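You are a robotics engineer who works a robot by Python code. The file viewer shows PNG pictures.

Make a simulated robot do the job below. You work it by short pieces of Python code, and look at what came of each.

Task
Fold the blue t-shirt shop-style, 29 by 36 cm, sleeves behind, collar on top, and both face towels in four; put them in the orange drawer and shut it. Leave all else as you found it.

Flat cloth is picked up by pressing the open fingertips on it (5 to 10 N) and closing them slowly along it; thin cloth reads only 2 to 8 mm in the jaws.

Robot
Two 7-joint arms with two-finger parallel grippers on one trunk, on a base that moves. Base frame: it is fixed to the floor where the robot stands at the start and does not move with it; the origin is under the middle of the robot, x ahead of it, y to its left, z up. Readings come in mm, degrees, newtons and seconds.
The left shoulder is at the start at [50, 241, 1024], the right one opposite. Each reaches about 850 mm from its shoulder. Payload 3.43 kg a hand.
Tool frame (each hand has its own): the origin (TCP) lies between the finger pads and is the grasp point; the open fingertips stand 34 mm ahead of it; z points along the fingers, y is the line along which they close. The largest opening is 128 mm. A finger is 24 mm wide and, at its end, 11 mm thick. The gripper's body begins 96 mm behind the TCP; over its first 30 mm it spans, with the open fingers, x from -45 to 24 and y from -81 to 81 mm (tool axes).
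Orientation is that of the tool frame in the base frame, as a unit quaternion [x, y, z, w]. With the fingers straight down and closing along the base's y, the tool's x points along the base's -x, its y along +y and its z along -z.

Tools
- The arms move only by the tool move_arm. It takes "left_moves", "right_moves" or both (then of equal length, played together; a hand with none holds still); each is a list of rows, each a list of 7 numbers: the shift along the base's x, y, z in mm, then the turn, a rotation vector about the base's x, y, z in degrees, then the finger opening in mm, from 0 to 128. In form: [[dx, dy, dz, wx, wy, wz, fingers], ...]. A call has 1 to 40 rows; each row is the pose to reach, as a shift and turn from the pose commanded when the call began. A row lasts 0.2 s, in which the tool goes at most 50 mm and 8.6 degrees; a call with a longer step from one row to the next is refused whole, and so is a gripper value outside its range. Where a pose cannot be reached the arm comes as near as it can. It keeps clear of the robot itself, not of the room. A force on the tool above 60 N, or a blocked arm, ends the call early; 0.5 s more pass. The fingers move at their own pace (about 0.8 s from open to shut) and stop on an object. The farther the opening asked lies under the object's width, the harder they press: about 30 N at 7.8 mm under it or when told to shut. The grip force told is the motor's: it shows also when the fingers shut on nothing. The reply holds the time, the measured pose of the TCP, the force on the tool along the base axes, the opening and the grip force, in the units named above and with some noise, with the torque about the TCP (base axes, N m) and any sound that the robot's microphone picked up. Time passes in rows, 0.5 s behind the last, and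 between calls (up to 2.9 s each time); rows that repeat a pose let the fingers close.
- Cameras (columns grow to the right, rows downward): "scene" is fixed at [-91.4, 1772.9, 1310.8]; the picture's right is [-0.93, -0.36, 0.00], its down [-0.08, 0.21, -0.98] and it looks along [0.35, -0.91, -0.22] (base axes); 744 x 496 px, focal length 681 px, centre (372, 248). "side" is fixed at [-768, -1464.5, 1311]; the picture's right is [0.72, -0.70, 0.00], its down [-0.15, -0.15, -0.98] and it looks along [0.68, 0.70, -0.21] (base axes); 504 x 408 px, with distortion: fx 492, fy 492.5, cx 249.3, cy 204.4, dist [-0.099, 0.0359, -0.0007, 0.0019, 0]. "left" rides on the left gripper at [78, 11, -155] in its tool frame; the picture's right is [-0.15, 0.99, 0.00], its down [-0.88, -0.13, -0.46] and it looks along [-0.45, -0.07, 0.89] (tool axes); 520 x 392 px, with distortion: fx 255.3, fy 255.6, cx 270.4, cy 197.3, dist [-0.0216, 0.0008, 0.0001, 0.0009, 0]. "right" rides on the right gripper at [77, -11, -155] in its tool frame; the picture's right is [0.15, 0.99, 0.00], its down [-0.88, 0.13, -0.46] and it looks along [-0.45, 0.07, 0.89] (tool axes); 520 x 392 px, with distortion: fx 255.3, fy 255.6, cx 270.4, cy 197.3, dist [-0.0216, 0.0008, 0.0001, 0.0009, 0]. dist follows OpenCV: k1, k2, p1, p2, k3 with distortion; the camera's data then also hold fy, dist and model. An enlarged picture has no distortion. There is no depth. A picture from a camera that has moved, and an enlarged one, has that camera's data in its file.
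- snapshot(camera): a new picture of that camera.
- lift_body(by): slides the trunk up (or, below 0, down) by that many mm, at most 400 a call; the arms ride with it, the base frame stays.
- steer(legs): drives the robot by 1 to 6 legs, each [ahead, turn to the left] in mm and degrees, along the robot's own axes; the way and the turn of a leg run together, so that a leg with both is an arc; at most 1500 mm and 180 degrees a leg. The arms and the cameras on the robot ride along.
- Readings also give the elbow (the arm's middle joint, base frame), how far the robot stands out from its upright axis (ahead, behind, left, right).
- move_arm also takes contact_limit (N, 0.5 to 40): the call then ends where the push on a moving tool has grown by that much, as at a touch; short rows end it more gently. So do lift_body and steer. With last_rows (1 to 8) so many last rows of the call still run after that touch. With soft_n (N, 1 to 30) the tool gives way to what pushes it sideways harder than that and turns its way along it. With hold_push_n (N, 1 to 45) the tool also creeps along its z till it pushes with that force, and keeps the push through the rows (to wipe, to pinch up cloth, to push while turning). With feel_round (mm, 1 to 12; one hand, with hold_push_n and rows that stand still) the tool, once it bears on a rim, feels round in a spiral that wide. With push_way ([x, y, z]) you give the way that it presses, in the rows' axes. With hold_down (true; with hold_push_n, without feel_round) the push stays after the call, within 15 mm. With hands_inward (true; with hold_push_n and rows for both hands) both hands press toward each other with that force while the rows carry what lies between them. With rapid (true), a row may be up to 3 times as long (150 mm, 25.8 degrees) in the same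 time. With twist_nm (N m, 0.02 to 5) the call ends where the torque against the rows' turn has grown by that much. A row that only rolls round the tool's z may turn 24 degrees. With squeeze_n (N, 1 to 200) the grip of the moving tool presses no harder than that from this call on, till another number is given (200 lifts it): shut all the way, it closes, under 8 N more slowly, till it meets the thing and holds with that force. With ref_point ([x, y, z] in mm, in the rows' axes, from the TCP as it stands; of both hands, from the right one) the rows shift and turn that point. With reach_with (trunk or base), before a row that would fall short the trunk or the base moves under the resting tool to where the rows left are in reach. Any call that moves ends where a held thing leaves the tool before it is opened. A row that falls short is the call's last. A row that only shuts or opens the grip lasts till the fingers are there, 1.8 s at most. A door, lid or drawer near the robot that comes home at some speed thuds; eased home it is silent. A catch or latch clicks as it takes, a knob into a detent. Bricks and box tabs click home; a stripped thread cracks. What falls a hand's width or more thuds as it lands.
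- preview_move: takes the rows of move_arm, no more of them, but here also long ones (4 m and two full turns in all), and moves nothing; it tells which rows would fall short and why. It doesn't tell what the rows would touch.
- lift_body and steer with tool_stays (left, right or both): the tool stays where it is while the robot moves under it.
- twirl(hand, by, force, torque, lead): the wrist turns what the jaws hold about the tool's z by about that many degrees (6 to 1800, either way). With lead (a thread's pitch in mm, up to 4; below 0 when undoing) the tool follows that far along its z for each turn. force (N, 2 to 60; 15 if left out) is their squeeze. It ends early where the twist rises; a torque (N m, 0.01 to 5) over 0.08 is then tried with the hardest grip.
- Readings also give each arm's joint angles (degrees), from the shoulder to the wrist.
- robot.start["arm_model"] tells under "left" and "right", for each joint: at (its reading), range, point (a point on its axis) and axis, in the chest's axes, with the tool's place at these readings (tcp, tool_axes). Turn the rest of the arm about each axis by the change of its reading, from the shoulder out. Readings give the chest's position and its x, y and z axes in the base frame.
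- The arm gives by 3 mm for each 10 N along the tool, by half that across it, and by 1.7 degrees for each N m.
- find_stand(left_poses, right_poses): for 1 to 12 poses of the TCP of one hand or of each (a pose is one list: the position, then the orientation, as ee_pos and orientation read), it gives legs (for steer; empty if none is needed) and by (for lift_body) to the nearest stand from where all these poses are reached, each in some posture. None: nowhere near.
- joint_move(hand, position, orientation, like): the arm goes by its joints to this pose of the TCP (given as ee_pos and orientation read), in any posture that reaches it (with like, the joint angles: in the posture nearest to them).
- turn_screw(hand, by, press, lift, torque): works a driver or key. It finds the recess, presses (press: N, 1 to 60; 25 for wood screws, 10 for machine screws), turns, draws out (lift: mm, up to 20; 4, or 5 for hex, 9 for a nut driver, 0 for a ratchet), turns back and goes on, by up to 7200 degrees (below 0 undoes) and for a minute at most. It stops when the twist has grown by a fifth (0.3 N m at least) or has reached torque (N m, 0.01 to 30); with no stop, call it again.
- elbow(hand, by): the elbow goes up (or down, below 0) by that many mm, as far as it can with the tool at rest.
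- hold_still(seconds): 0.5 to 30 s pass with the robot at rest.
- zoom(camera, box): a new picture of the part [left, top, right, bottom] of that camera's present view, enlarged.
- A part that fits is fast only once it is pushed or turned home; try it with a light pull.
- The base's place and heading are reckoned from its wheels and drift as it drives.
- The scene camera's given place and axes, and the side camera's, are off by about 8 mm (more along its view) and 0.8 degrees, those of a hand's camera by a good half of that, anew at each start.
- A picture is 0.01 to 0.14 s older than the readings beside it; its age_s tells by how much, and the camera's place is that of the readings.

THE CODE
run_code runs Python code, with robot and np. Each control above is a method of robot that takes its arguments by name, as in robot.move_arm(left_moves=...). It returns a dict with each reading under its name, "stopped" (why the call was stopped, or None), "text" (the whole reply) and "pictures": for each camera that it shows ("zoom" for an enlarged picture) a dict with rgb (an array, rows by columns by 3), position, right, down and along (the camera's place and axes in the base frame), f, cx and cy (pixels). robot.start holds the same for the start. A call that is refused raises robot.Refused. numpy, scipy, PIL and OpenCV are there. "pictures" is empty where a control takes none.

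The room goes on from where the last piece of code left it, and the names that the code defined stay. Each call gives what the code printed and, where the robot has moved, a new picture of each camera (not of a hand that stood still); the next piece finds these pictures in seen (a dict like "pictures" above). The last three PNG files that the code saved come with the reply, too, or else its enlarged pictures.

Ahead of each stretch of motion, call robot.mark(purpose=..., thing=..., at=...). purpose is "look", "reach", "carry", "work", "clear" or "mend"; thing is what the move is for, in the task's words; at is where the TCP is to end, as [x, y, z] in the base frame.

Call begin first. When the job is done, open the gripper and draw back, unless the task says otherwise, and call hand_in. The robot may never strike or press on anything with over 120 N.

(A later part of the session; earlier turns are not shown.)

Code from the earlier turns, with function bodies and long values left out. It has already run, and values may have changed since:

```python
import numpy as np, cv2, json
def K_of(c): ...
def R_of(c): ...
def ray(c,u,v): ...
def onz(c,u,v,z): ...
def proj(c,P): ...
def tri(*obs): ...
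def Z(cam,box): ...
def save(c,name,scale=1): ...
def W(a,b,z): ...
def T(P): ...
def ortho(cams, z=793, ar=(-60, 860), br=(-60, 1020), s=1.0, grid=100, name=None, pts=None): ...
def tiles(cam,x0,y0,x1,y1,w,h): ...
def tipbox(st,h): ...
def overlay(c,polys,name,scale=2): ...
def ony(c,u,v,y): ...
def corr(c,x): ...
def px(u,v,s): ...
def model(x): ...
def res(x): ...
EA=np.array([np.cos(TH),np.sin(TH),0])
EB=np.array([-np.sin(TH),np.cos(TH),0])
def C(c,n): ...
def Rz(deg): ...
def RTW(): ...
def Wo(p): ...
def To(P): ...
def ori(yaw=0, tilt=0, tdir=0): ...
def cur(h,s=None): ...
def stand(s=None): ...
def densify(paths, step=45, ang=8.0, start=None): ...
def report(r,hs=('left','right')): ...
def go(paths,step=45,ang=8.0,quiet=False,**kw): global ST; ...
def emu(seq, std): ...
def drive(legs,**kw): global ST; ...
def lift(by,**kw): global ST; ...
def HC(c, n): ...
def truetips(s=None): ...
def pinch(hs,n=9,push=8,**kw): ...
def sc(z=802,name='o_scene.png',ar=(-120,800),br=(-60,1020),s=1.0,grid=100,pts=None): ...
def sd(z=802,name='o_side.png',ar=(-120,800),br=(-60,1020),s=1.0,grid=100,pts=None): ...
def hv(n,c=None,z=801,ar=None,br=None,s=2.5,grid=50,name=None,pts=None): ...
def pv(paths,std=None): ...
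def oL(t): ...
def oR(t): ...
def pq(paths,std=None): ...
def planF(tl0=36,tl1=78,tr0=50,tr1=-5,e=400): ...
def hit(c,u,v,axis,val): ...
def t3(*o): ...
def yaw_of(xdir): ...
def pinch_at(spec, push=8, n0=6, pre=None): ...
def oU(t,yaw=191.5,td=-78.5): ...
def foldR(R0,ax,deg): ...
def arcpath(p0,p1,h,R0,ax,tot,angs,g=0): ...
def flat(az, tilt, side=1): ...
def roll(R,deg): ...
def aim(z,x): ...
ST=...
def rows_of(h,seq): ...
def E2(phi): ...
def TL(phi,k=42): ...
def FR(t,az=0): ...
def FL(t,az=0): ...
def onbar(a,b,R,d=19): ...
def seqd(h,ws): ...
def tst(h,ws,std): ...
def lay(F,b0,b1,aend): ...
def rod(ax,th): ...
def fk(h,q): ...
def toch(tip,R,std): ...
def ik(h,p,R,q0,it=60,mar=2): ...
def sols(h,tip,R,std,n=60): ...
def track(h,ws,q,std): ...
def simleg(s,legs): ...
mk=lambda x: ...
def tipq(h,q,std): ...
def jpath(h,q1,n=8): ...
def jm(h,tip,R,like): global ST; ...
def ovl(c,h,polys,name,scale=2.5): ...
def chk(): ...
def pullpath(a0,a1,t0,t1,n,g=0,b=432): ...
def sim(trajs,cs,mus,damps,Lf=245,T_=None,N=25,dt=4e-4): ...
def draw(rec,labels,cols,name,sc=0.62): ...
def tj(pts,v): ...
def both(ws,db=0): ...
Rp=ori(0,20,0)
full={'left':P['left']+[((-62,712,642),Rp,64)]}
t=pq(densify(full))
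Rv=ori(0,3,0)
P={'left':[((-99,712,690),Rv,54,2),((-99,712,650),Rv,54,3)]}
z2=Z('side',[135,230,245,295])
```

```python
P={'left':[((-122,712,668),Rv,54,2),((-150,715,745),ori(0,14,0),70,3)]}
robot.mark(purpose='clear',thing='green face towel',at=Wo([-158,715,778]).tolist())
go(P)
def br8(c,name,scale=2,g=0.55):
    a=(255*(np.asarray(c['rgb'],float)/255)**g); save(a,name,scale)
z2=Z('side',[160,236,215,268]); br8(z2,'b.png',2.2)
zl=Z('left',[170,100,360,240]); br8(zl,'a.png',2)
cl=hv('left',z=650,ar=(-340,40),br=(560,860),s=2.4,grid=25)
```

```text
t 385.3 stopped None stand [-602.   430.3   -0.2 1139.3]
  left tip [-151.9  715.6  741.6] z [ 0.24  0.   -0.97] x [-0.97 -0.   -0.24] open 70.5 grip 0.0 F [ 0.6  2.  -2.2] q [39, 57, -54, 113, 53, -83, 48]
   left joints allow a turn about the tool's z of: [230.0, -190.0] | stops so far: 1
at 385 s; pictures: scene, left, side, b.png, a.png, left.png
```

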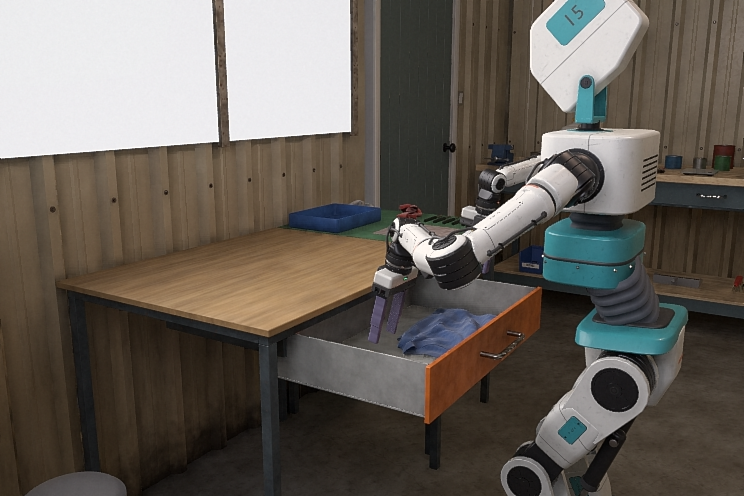

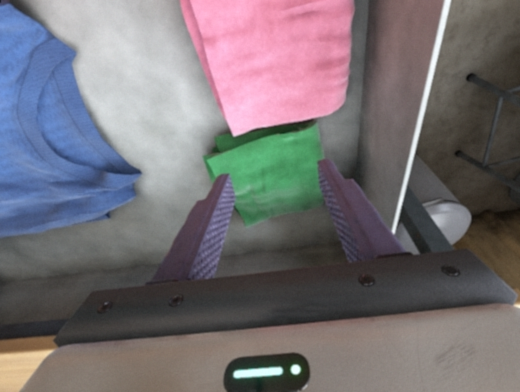

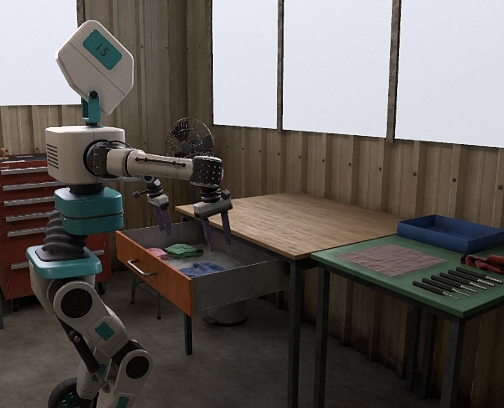

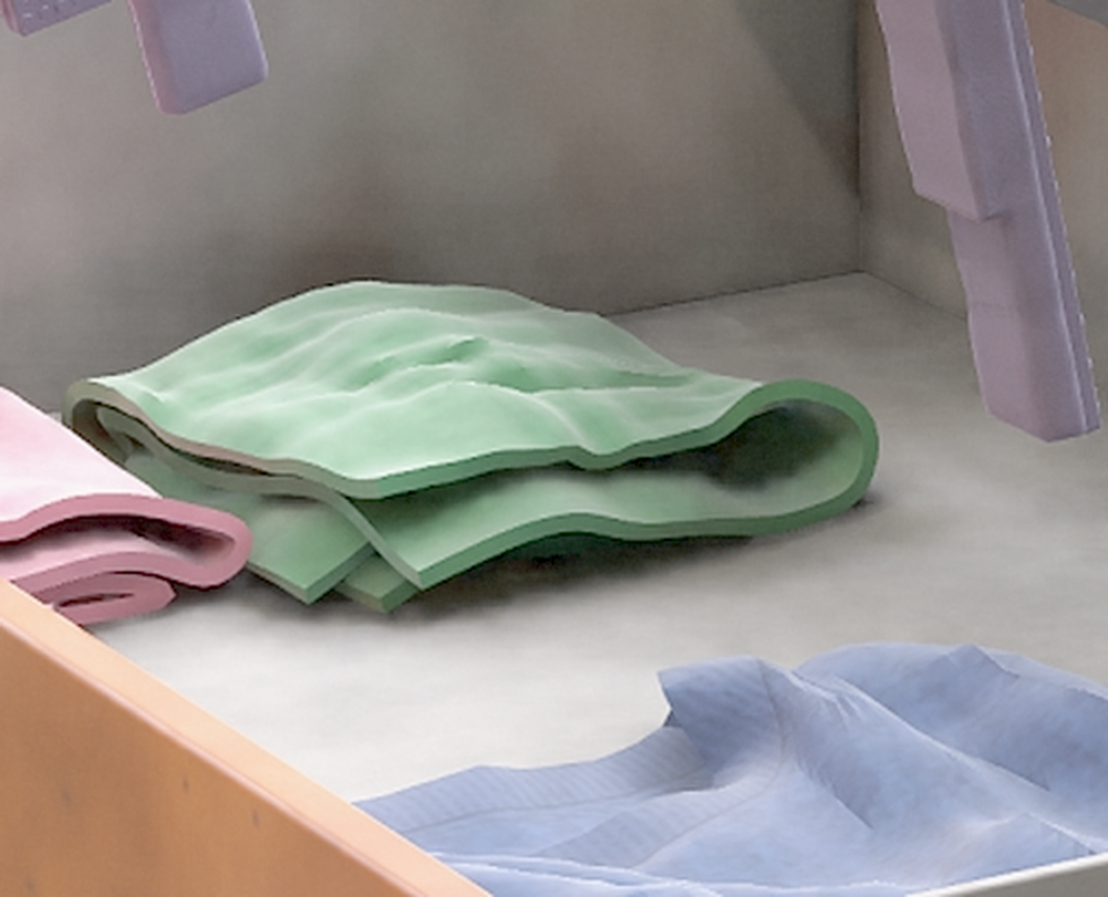

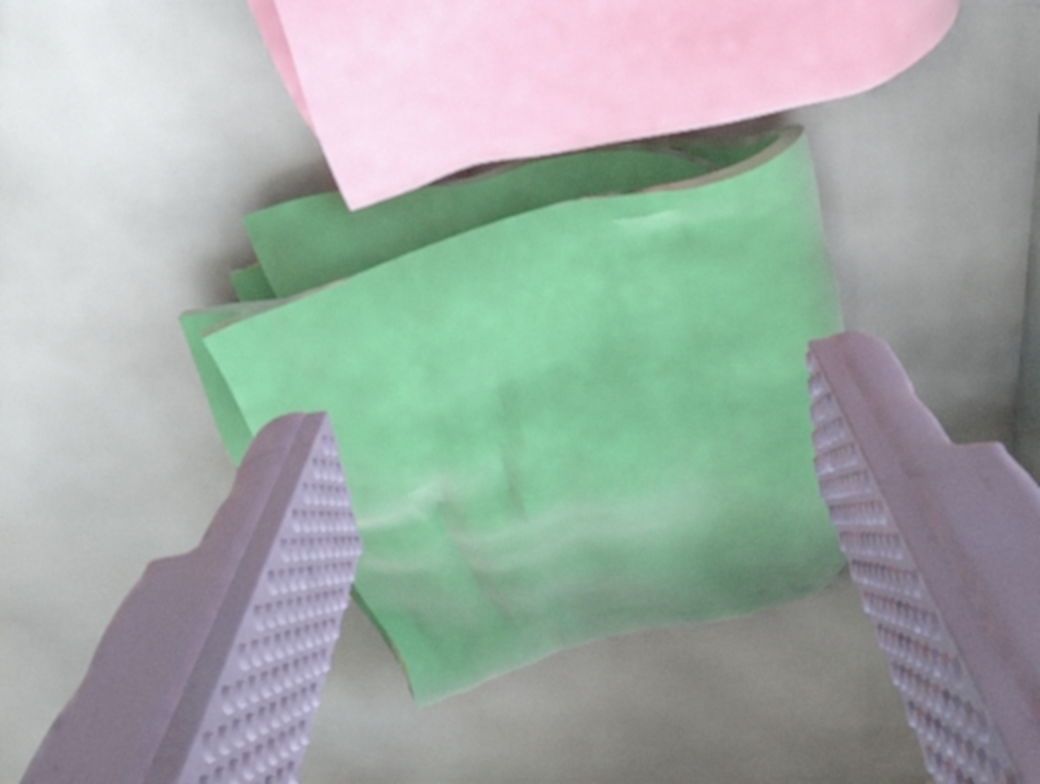

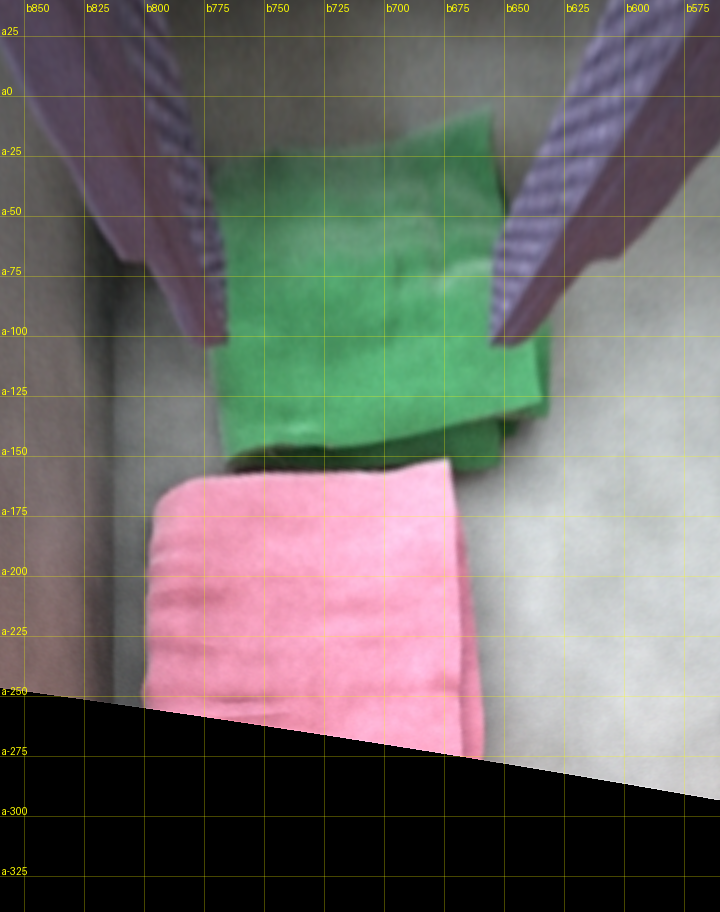

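```python
ZD=C(z2,'side'); ZL=HC(zl,'left')
for nm,a_,b_ in [('top corner',(378,490),(205,338)),('2nd corner',(420,580),(180,316)),('3rd corner',(310,595),(243,215)),('4th corner',(385,603),(230,272)),('crease near top',(85,382),(790,140)),('loop top',(815,381),(415,700))]:
    print(nm,t3((ZD,*px(*a_,2.2)),(ZL,*px(*b_,2))))
for nm,(u,v),b in [('loop bottom',(800,535),652),('loop tip',(879,445),656),('2nd arch underside',(560,537),638),('2nd mid',(680,542),645),('peak',(355,281),755),('peak',(355,281),735),('floor corner',(860,272),820)]:
    print(nm,hit(ZD,*px(u,v,2.2),1,b))
z3=Z('side',[178,248,206,266]); a=np.asarray(z3['rgb'],float); save(255*np.clip(a/110,0,1)**0.6,'c.png',2.2)
```

```text
top corner (array([-132.8,  638.5,  657.9]), [1.3, 1.3])
2nd corner (array([-128.3,  628.4,  639.1]), [1.2, 1.2])
3rd corner (array([-146.4,  647.5,  633.4]), [0.6, 0.6])
4th corner (array([-132.1,  639.9,  630.9]), [0.5, 0.5])
crease near top (array([-150.4,  762.8,  652.4]), [2.0, 2.0])
loop top (array([-15.1, 658.1, 657.5]), [0.8, 0.8])
loop bottom [-23.6 652.  623.5]
loop tip [ -0.8 656.  639.7]
2nd arch underside [-90.6 638.  638.8]
2nd mid [-57.5 645.  629.8]
peak [-83.9 755.  668.3]
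peak [-93.1 735.  674.7]
floor corner [ 82.  820.  627.4]
at 385 s; pictures: c.png
```

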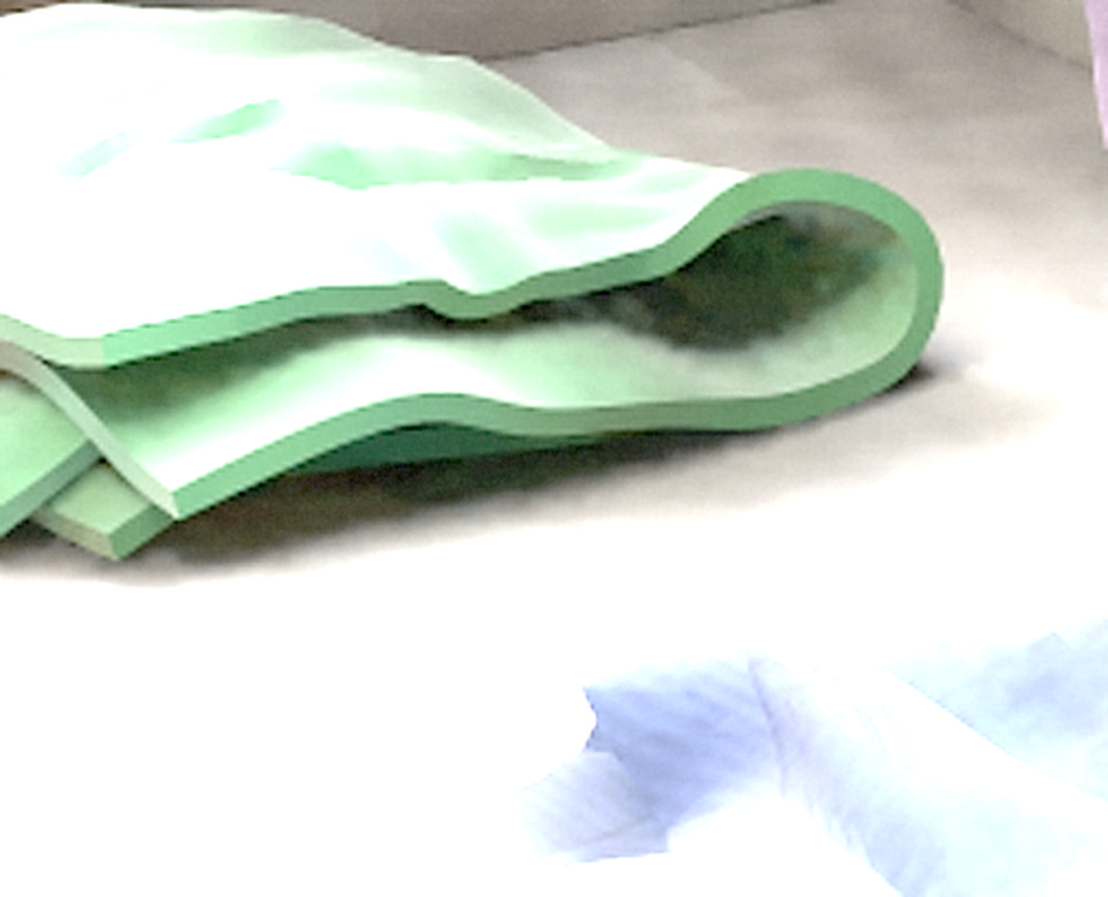

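```python
def G_(t): return ori(0,t,-90)
A=[((-104,757,700),G_(4),46,2),((-100,757,650),G_(4),46,3)]
B=[((-100,757,650),G_(4),46,5),((-90,724,646.5),G_(13),46,5),((-90,708,650),G_(13),12,8),((-90,707,650),G_(13),0,1),((-90,707,650),G_(13),0,2)]
Cc=[((-92,690,700),G_(13),0,3),((-96,630,768),G_(16),0,4)]
D=[((-94,590,752),G_(25),0,2),((-84,700,680),G_(16),0,6),((-82,748,648),G_(12),0,3),((-82,775,668),G_(0),34,3)]
print(pq(densify({'left':[w[:3] for w in A+B+Cc+D]})))
print(G_(13)[:,2].round(2),G_(13)[:,0].round(2))
```

```text
OK
[ 0.   -0.22 -0.97] [-1. -0. -0.]
at 385 s; pictures: scene, side
```

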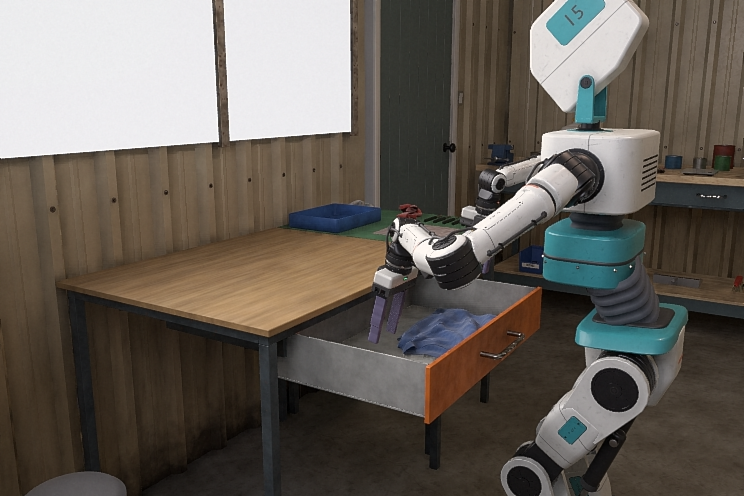

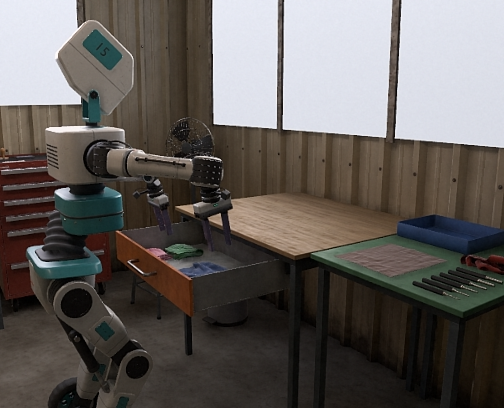

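```python
robot.mark(purpose='mend',thing='green face towel (lower half tucked under)',at=Wo([-90,715,678]).tolist())
go({'left':A})
go({'left':B[:2]},hold_push_n=8,push_way=[0,0,-1])
zl=Z('left',[170,100,380,255]); br8(zl,'a.png',2,0.7)
z2=Z('side',[155,230,215,268]); br8(z2,'b.png',2.2,0.7)
```

```text
t 386.8 stopped None stand [-602.1  430.4   -0.2 1139.4]
  left tip [-100.3  756.6  650.2] z [ 0.   -0.07 -1.  ] x [-1. -0. -0.] open 46.5 grip 0.4 F [-1.7  1.7 -0.2] q [44, 43, -55, 72, 63, -79, 22]
   left joints allow a turn about the tool's z of: [190.0, -210.0] | stops so far: 1
t 389.3 stopped None stand [-602.   430.3   -0.2 1139.4]
  left tip [-88.8 724.7 636.6] z [ 0.01 -0.23 -0.97] x [-1.   -0.   -0.01] open 46.5 grip 0.6 F [-0.9  3.7  5.6] q [43, 39, -52, 65, 69, -76, 14]
   left joints allow a turn about the tool's z of: [190.0, -160.0] | stops so far: 1
at 389 s; pictures: scene, left, side, a.png, b.png
```

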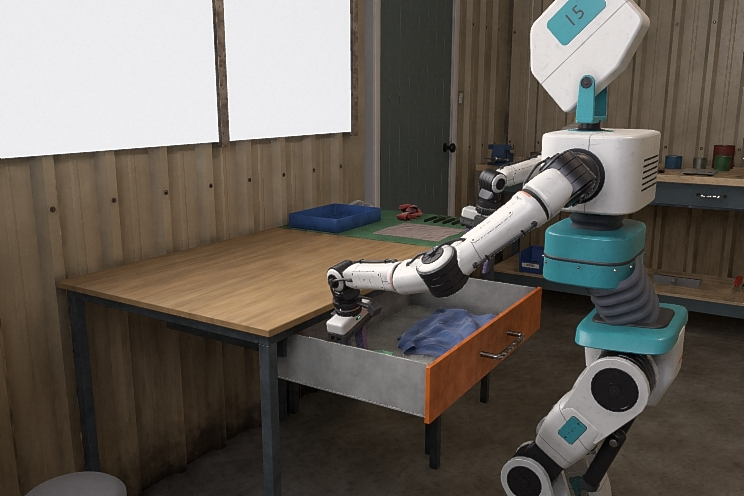

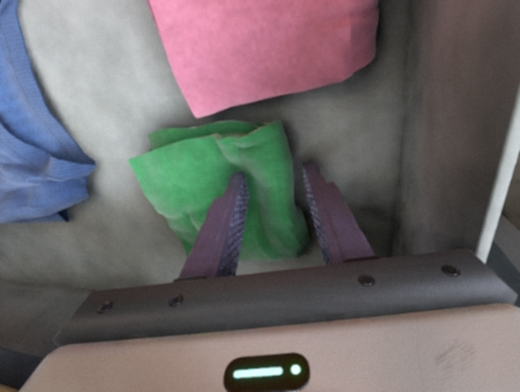

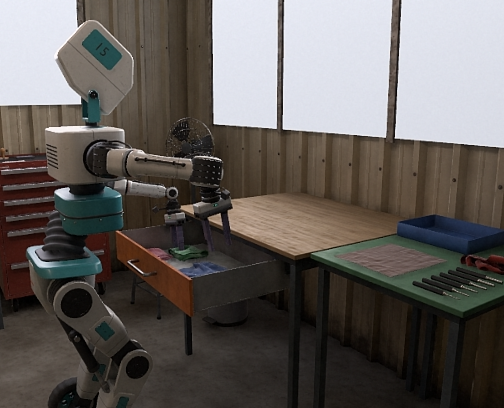

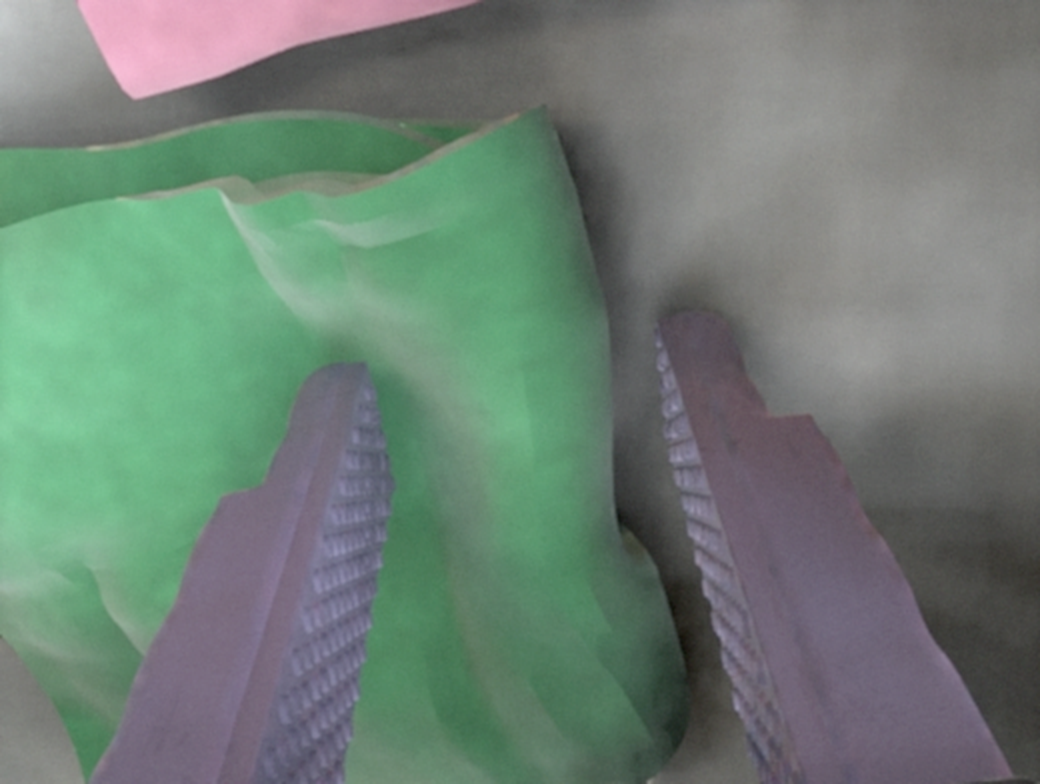

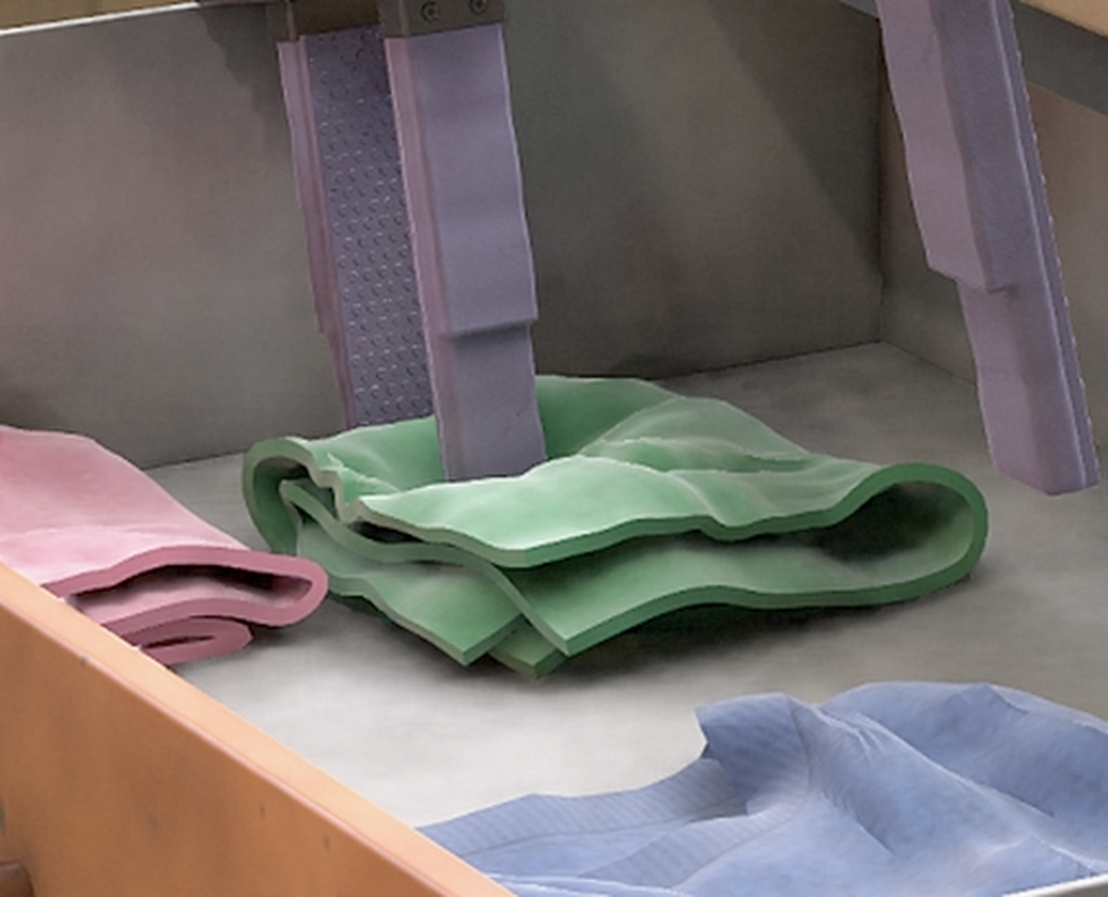

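```python
p,R,g=cur('left'); Rg=G_(13)
go({'left':[(p+[0,-15.5,3.6],Rg,14,8),(p+[0,-16.5,4],Rg,0,1),(p+[0,-16.5,4],Rg,0,2)]},hold_push_n=8,push_way=[0,0,-1],squeeze_n=30)
zl=Z('left',[170,100,380,255]); br8(zl,'a.png',2,0.7)
z2=Z('side',[155,230,215,268]); br8(z2,'b.png',2.2,0.7)
```

```text
t 391.7 stopped None stand [-602.   430.3   -0.2 1139.4]
  left tip [-87.8 708.2 640.1] z [-0.   -0.22 -0.97] x [-1.  0.  0.] open 9.3 grip 27.4 F [-2.3  4.9  8.9] q [44, 37, -52, 66, 68, -77, 16]
   left joints allow a turn about the tool's z of: [190.0, -160.0] | stops so far: 1
at 392 s; pictures: scene, left, side, a.png, b.png
```

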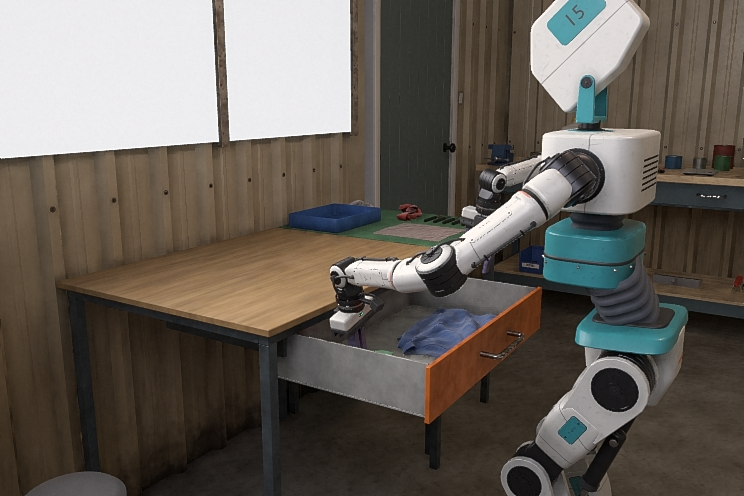

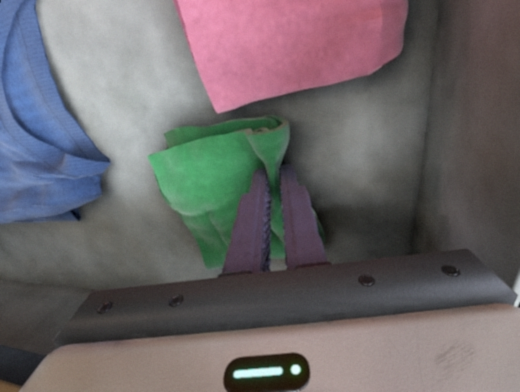

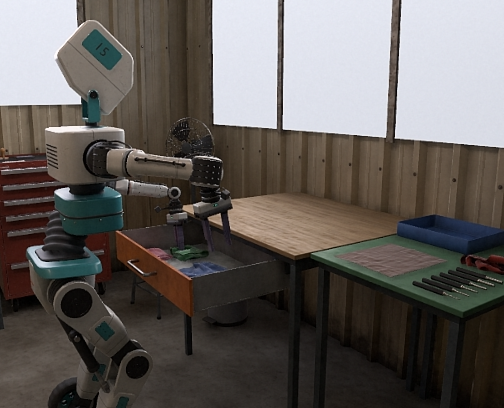

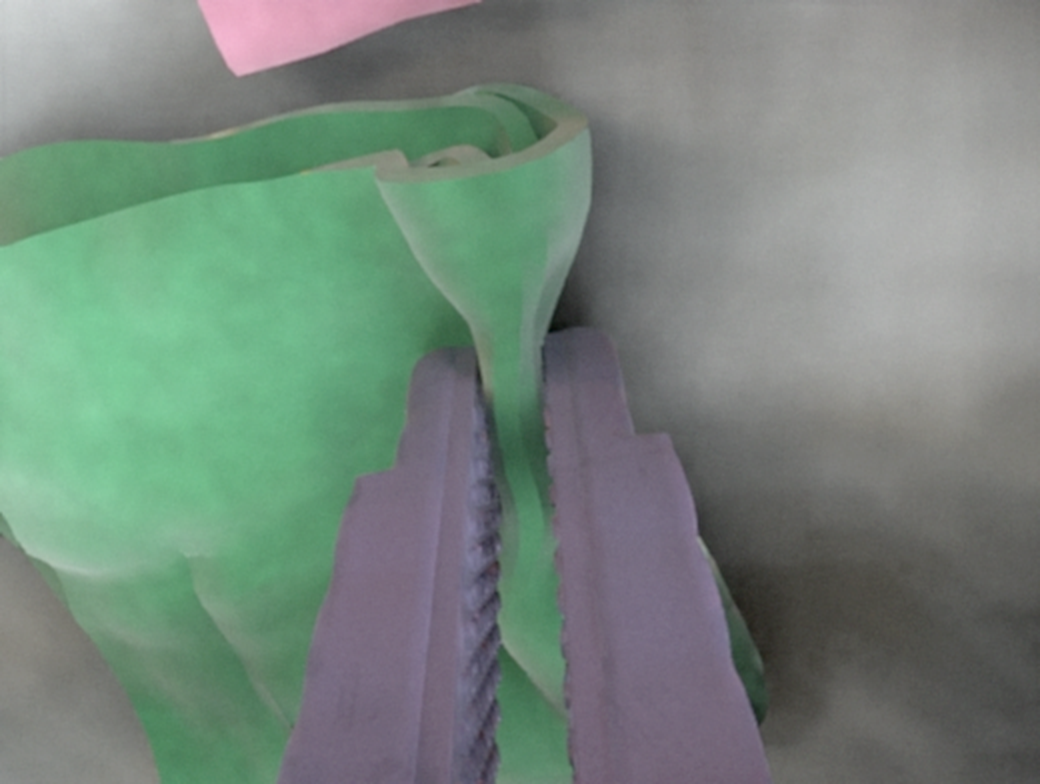

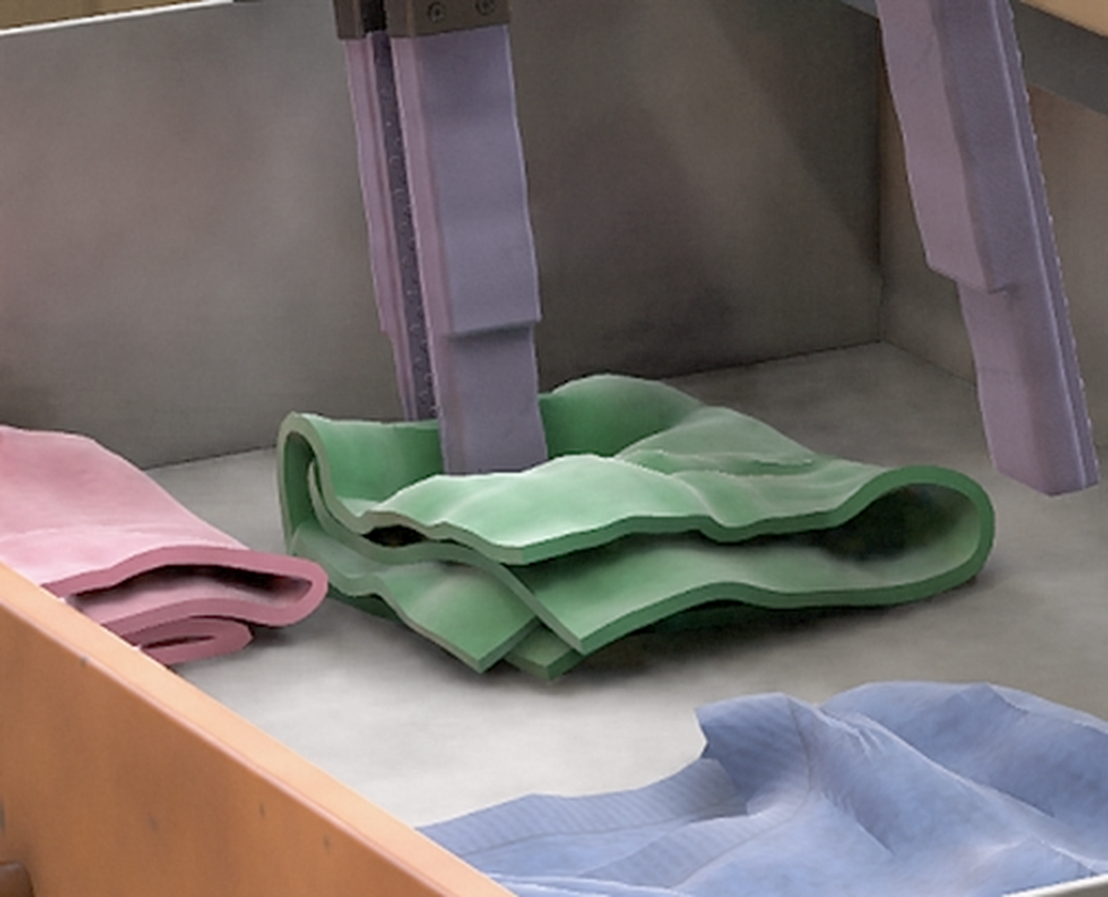

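```python
P={'left':[((-90,695,680),G_(13),0,2),((-94,650,735),G_(14),0,3),((-97,605,768),G_(16),0,3)]}
go(P)
z2=Z('side',[150,205,250,285]); br8(z2,'b.png',2.2,0.7)
z1=Z('scene',[330,290,430,370]); br8(z1,'c.png',1.5,0.7)
zl=Z('left',[130,80,400,280]); br8(zl,'a.png',2,0.7)
```

```text
t 393.9 stopped None stand [-602.   430.4   -0.2 1139.3]
  left tip [-99.1 604.2 762.7] z [-0.01 -0.27 -0.96] x [-1.    0.    0.01] open 9.3 grip 26.9 F [-0.7  3.1 -2.7] q [50, 35, -50, 86, 70, -91, 38]
   left joints allow a turn about the tool's z of: [210.0, -150.0] | stops so far: 1
at 395 s; pictures: scene, left, side, b.png, c.png, a.png
```

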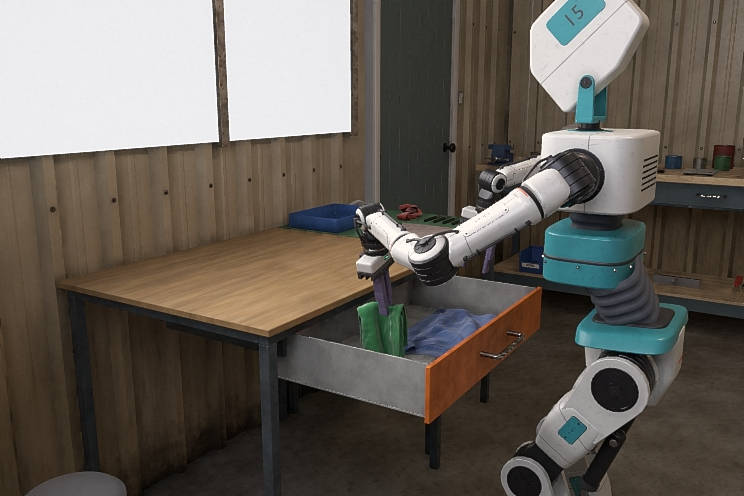

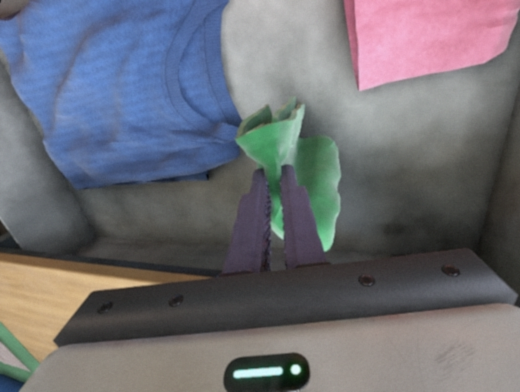

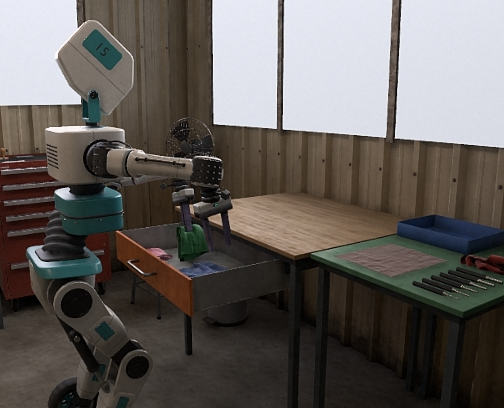

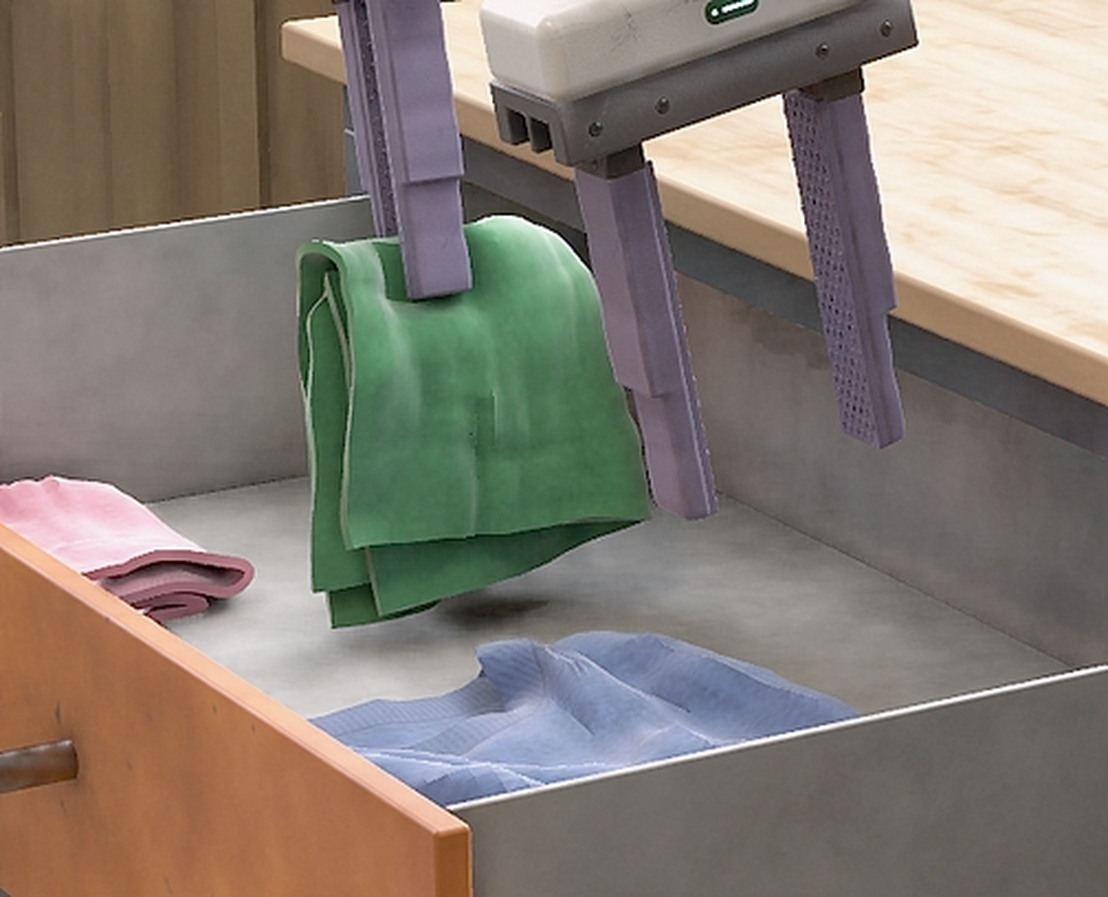

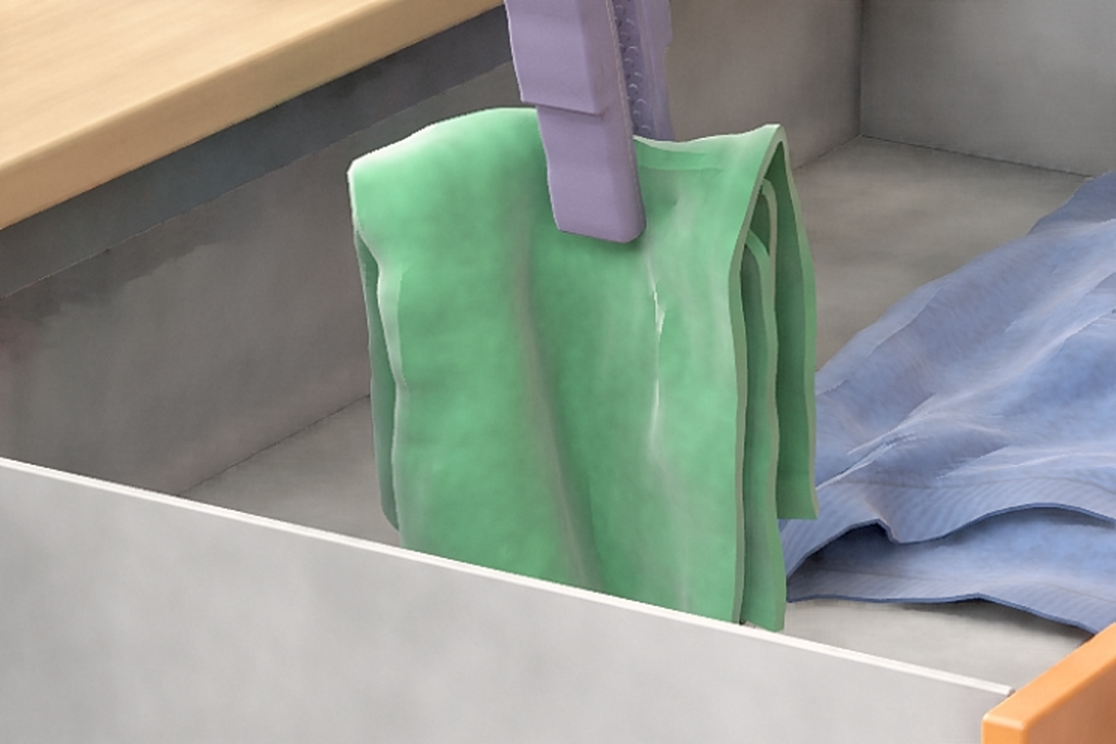

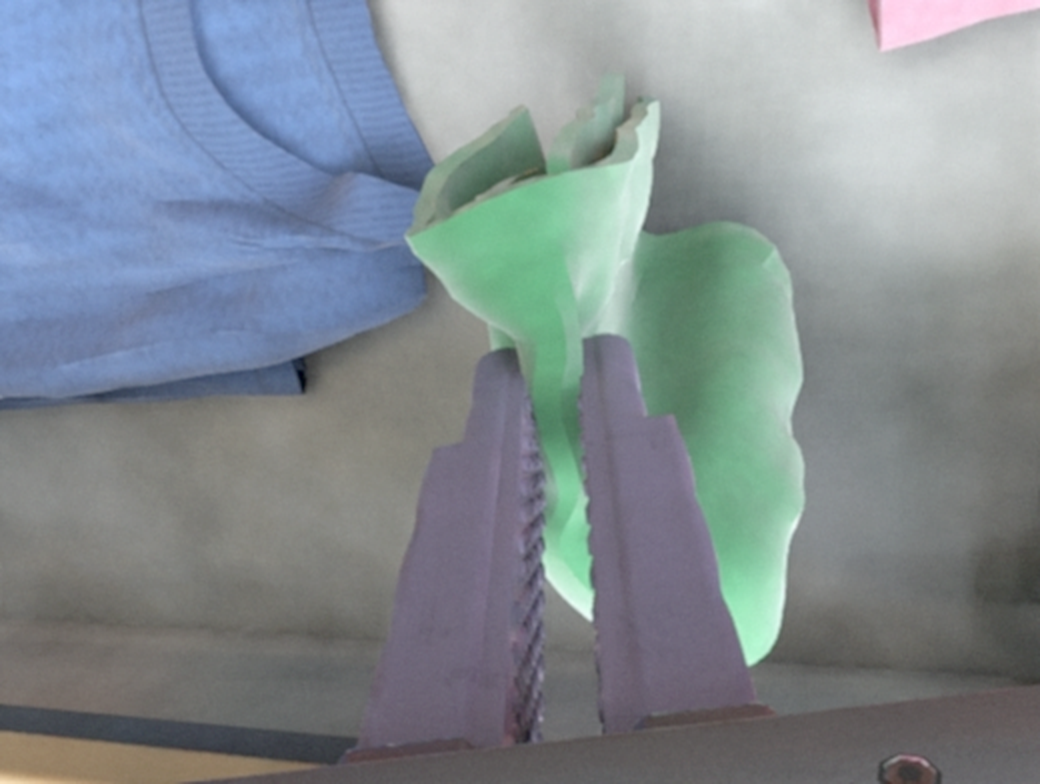

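```python
ZD=C(z2,'side'); ZL=HC(zl,'left'); ZS=C(z1,'scene')
def rayT(c,u,v):
    o,r_=ray(c,u,v); return T(o),np.array([r_@EA,r_@EB,r_[2]])
def edge3(c1,p1,c2,pa,pb):
    o,d=rayT(c1,*p1); o2,da=rayT(c2,*pa); _,db=rayT(c2,*pb); n=np.cross(da,db); t=((o2-o)@n)/(d@n); return (o+t*d).round(1)
S=lambda u,v:px(u,v,1.5); Lp=lambda u,v:px(u,v,2); Dp=lambda u,v:px(u,v,2.2)
for p in [(780,255),(800,380),(803,500),(785,620),(755,660)]:
    print('flange edge',edge3(ZL,Lp(*p),ZS,S(385,300),S(402,540)), edge3(ZL,Lp(*p),ZS,S(352,175),S(385,300)))
print('valley bottom',edge3(ZL,Lp(640,235),ZS,S(525,300),S(590,585)))
print('top near corner',t3((ZD,*Dp(348,547)),(ZS,*S(818,517))))
print('top far corner',t3((ZD,*Dp(650,518)),(ZS,*S(392,528))), hit(ZD,*Dp(650,518),1,585))
print('3rd corner',t3((ZD,*Dp(313,590)),(ZS,*S(783,630))))
print('4th corner',hit(ZD,*Dp(332,628),1,600),'2nd',hit(ZD,*Dp(380,615),1,585))
print('crease near end',t3((ZD,*Dp(318,243)),(ZS,*S(778,127))))
print('crease far end',t3((ZL,*Lp(755,660)),(ZS,*S(352,168))))
ortho(ZL,z=660,ar=(-180,40),br=(520,700),s=4,grid=20,name='a.png')
```

```text
flange edge [-57.2 634.5 532.7] [-82.8 641.2 618.2]
flange edge [-56.9 649.1 664.1] [-67.9 650.7 689.2]
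flange edge [-54.3 653.  731.9] [-55.8 653.2 734.4]
flange edge [-49.7 651.1 774.6] [-43.5 650.4 766.6]
flange edge [-45.1 645.3 782.8] [-36.7 643.9 772.6]
valley bottom [-92.1 593.3 613.7]
top near corner (array([-149.9,  580.8,  674.8]), [0.8, 0.8])
top far corner (array([-13.6, 593.8, 653.8]), [6.8, 6.8]) [-14.5 585.  662.5]
3rd corner (array([-153.4,  606.7,  650.9]), [0.9, 0.9])
4th corner [-148.4  600.   637.1] 2nd [-134.8  585.   644. ]
crease near end (array([-148. ,  601.5,  792.3]), [0.4, 0.4])
crease far end (array([-37.3, 644.1, 773.7]), [0.2, 0.2])
at 395 s; pictures: a.png
```

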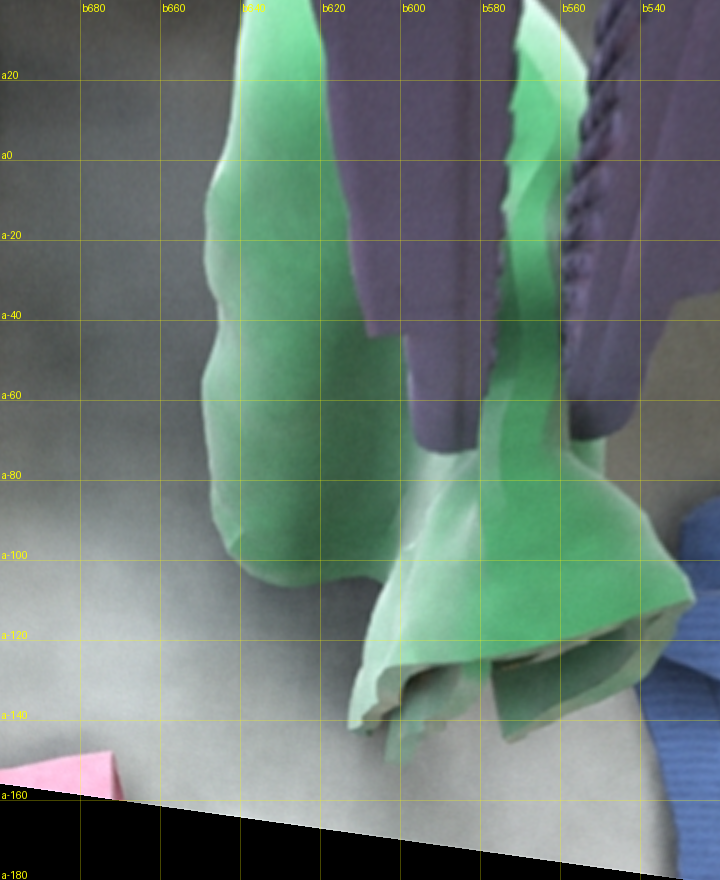

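```python
P={'left':[((-60,594,760),G_(16),0,2),((-66,599,749),G_(17),0,1),((-98,640,728),G_(20),0,5)]}
t=pq(densify(P)); print(t)
if t=='OK':
    go(P)
    z2=Z('side',[150,215,240,285]); br8(z2,'b.png',2.2,0.7)
    z1=Z('scene',[330,290,430,370]); br8(z1,'c.png',1.3,0.7)
    zl=Z('left',[130,80,400,280]); br8(zl,'a.png',2,0.7)
```

```text
OK
t 398.3 stopped None stand [-602.1  430.4   -0.2 1139.1]
  left tip [-98.1 640.8 727.5] z [ 0.01 -0.34 -0.94] x [-1.   -0.   -0.01] open 9.0 grip 26.6 F [-0.5  1.8 -2.4] q [45, 40, -48, 82, 74, -84, 28]
   left joints allow a turn about the tool's z of: [200.0, -170.0] | stops so far: 1
at 399 s; pictures: scene, left, side, b.png, c.png, a.png
```

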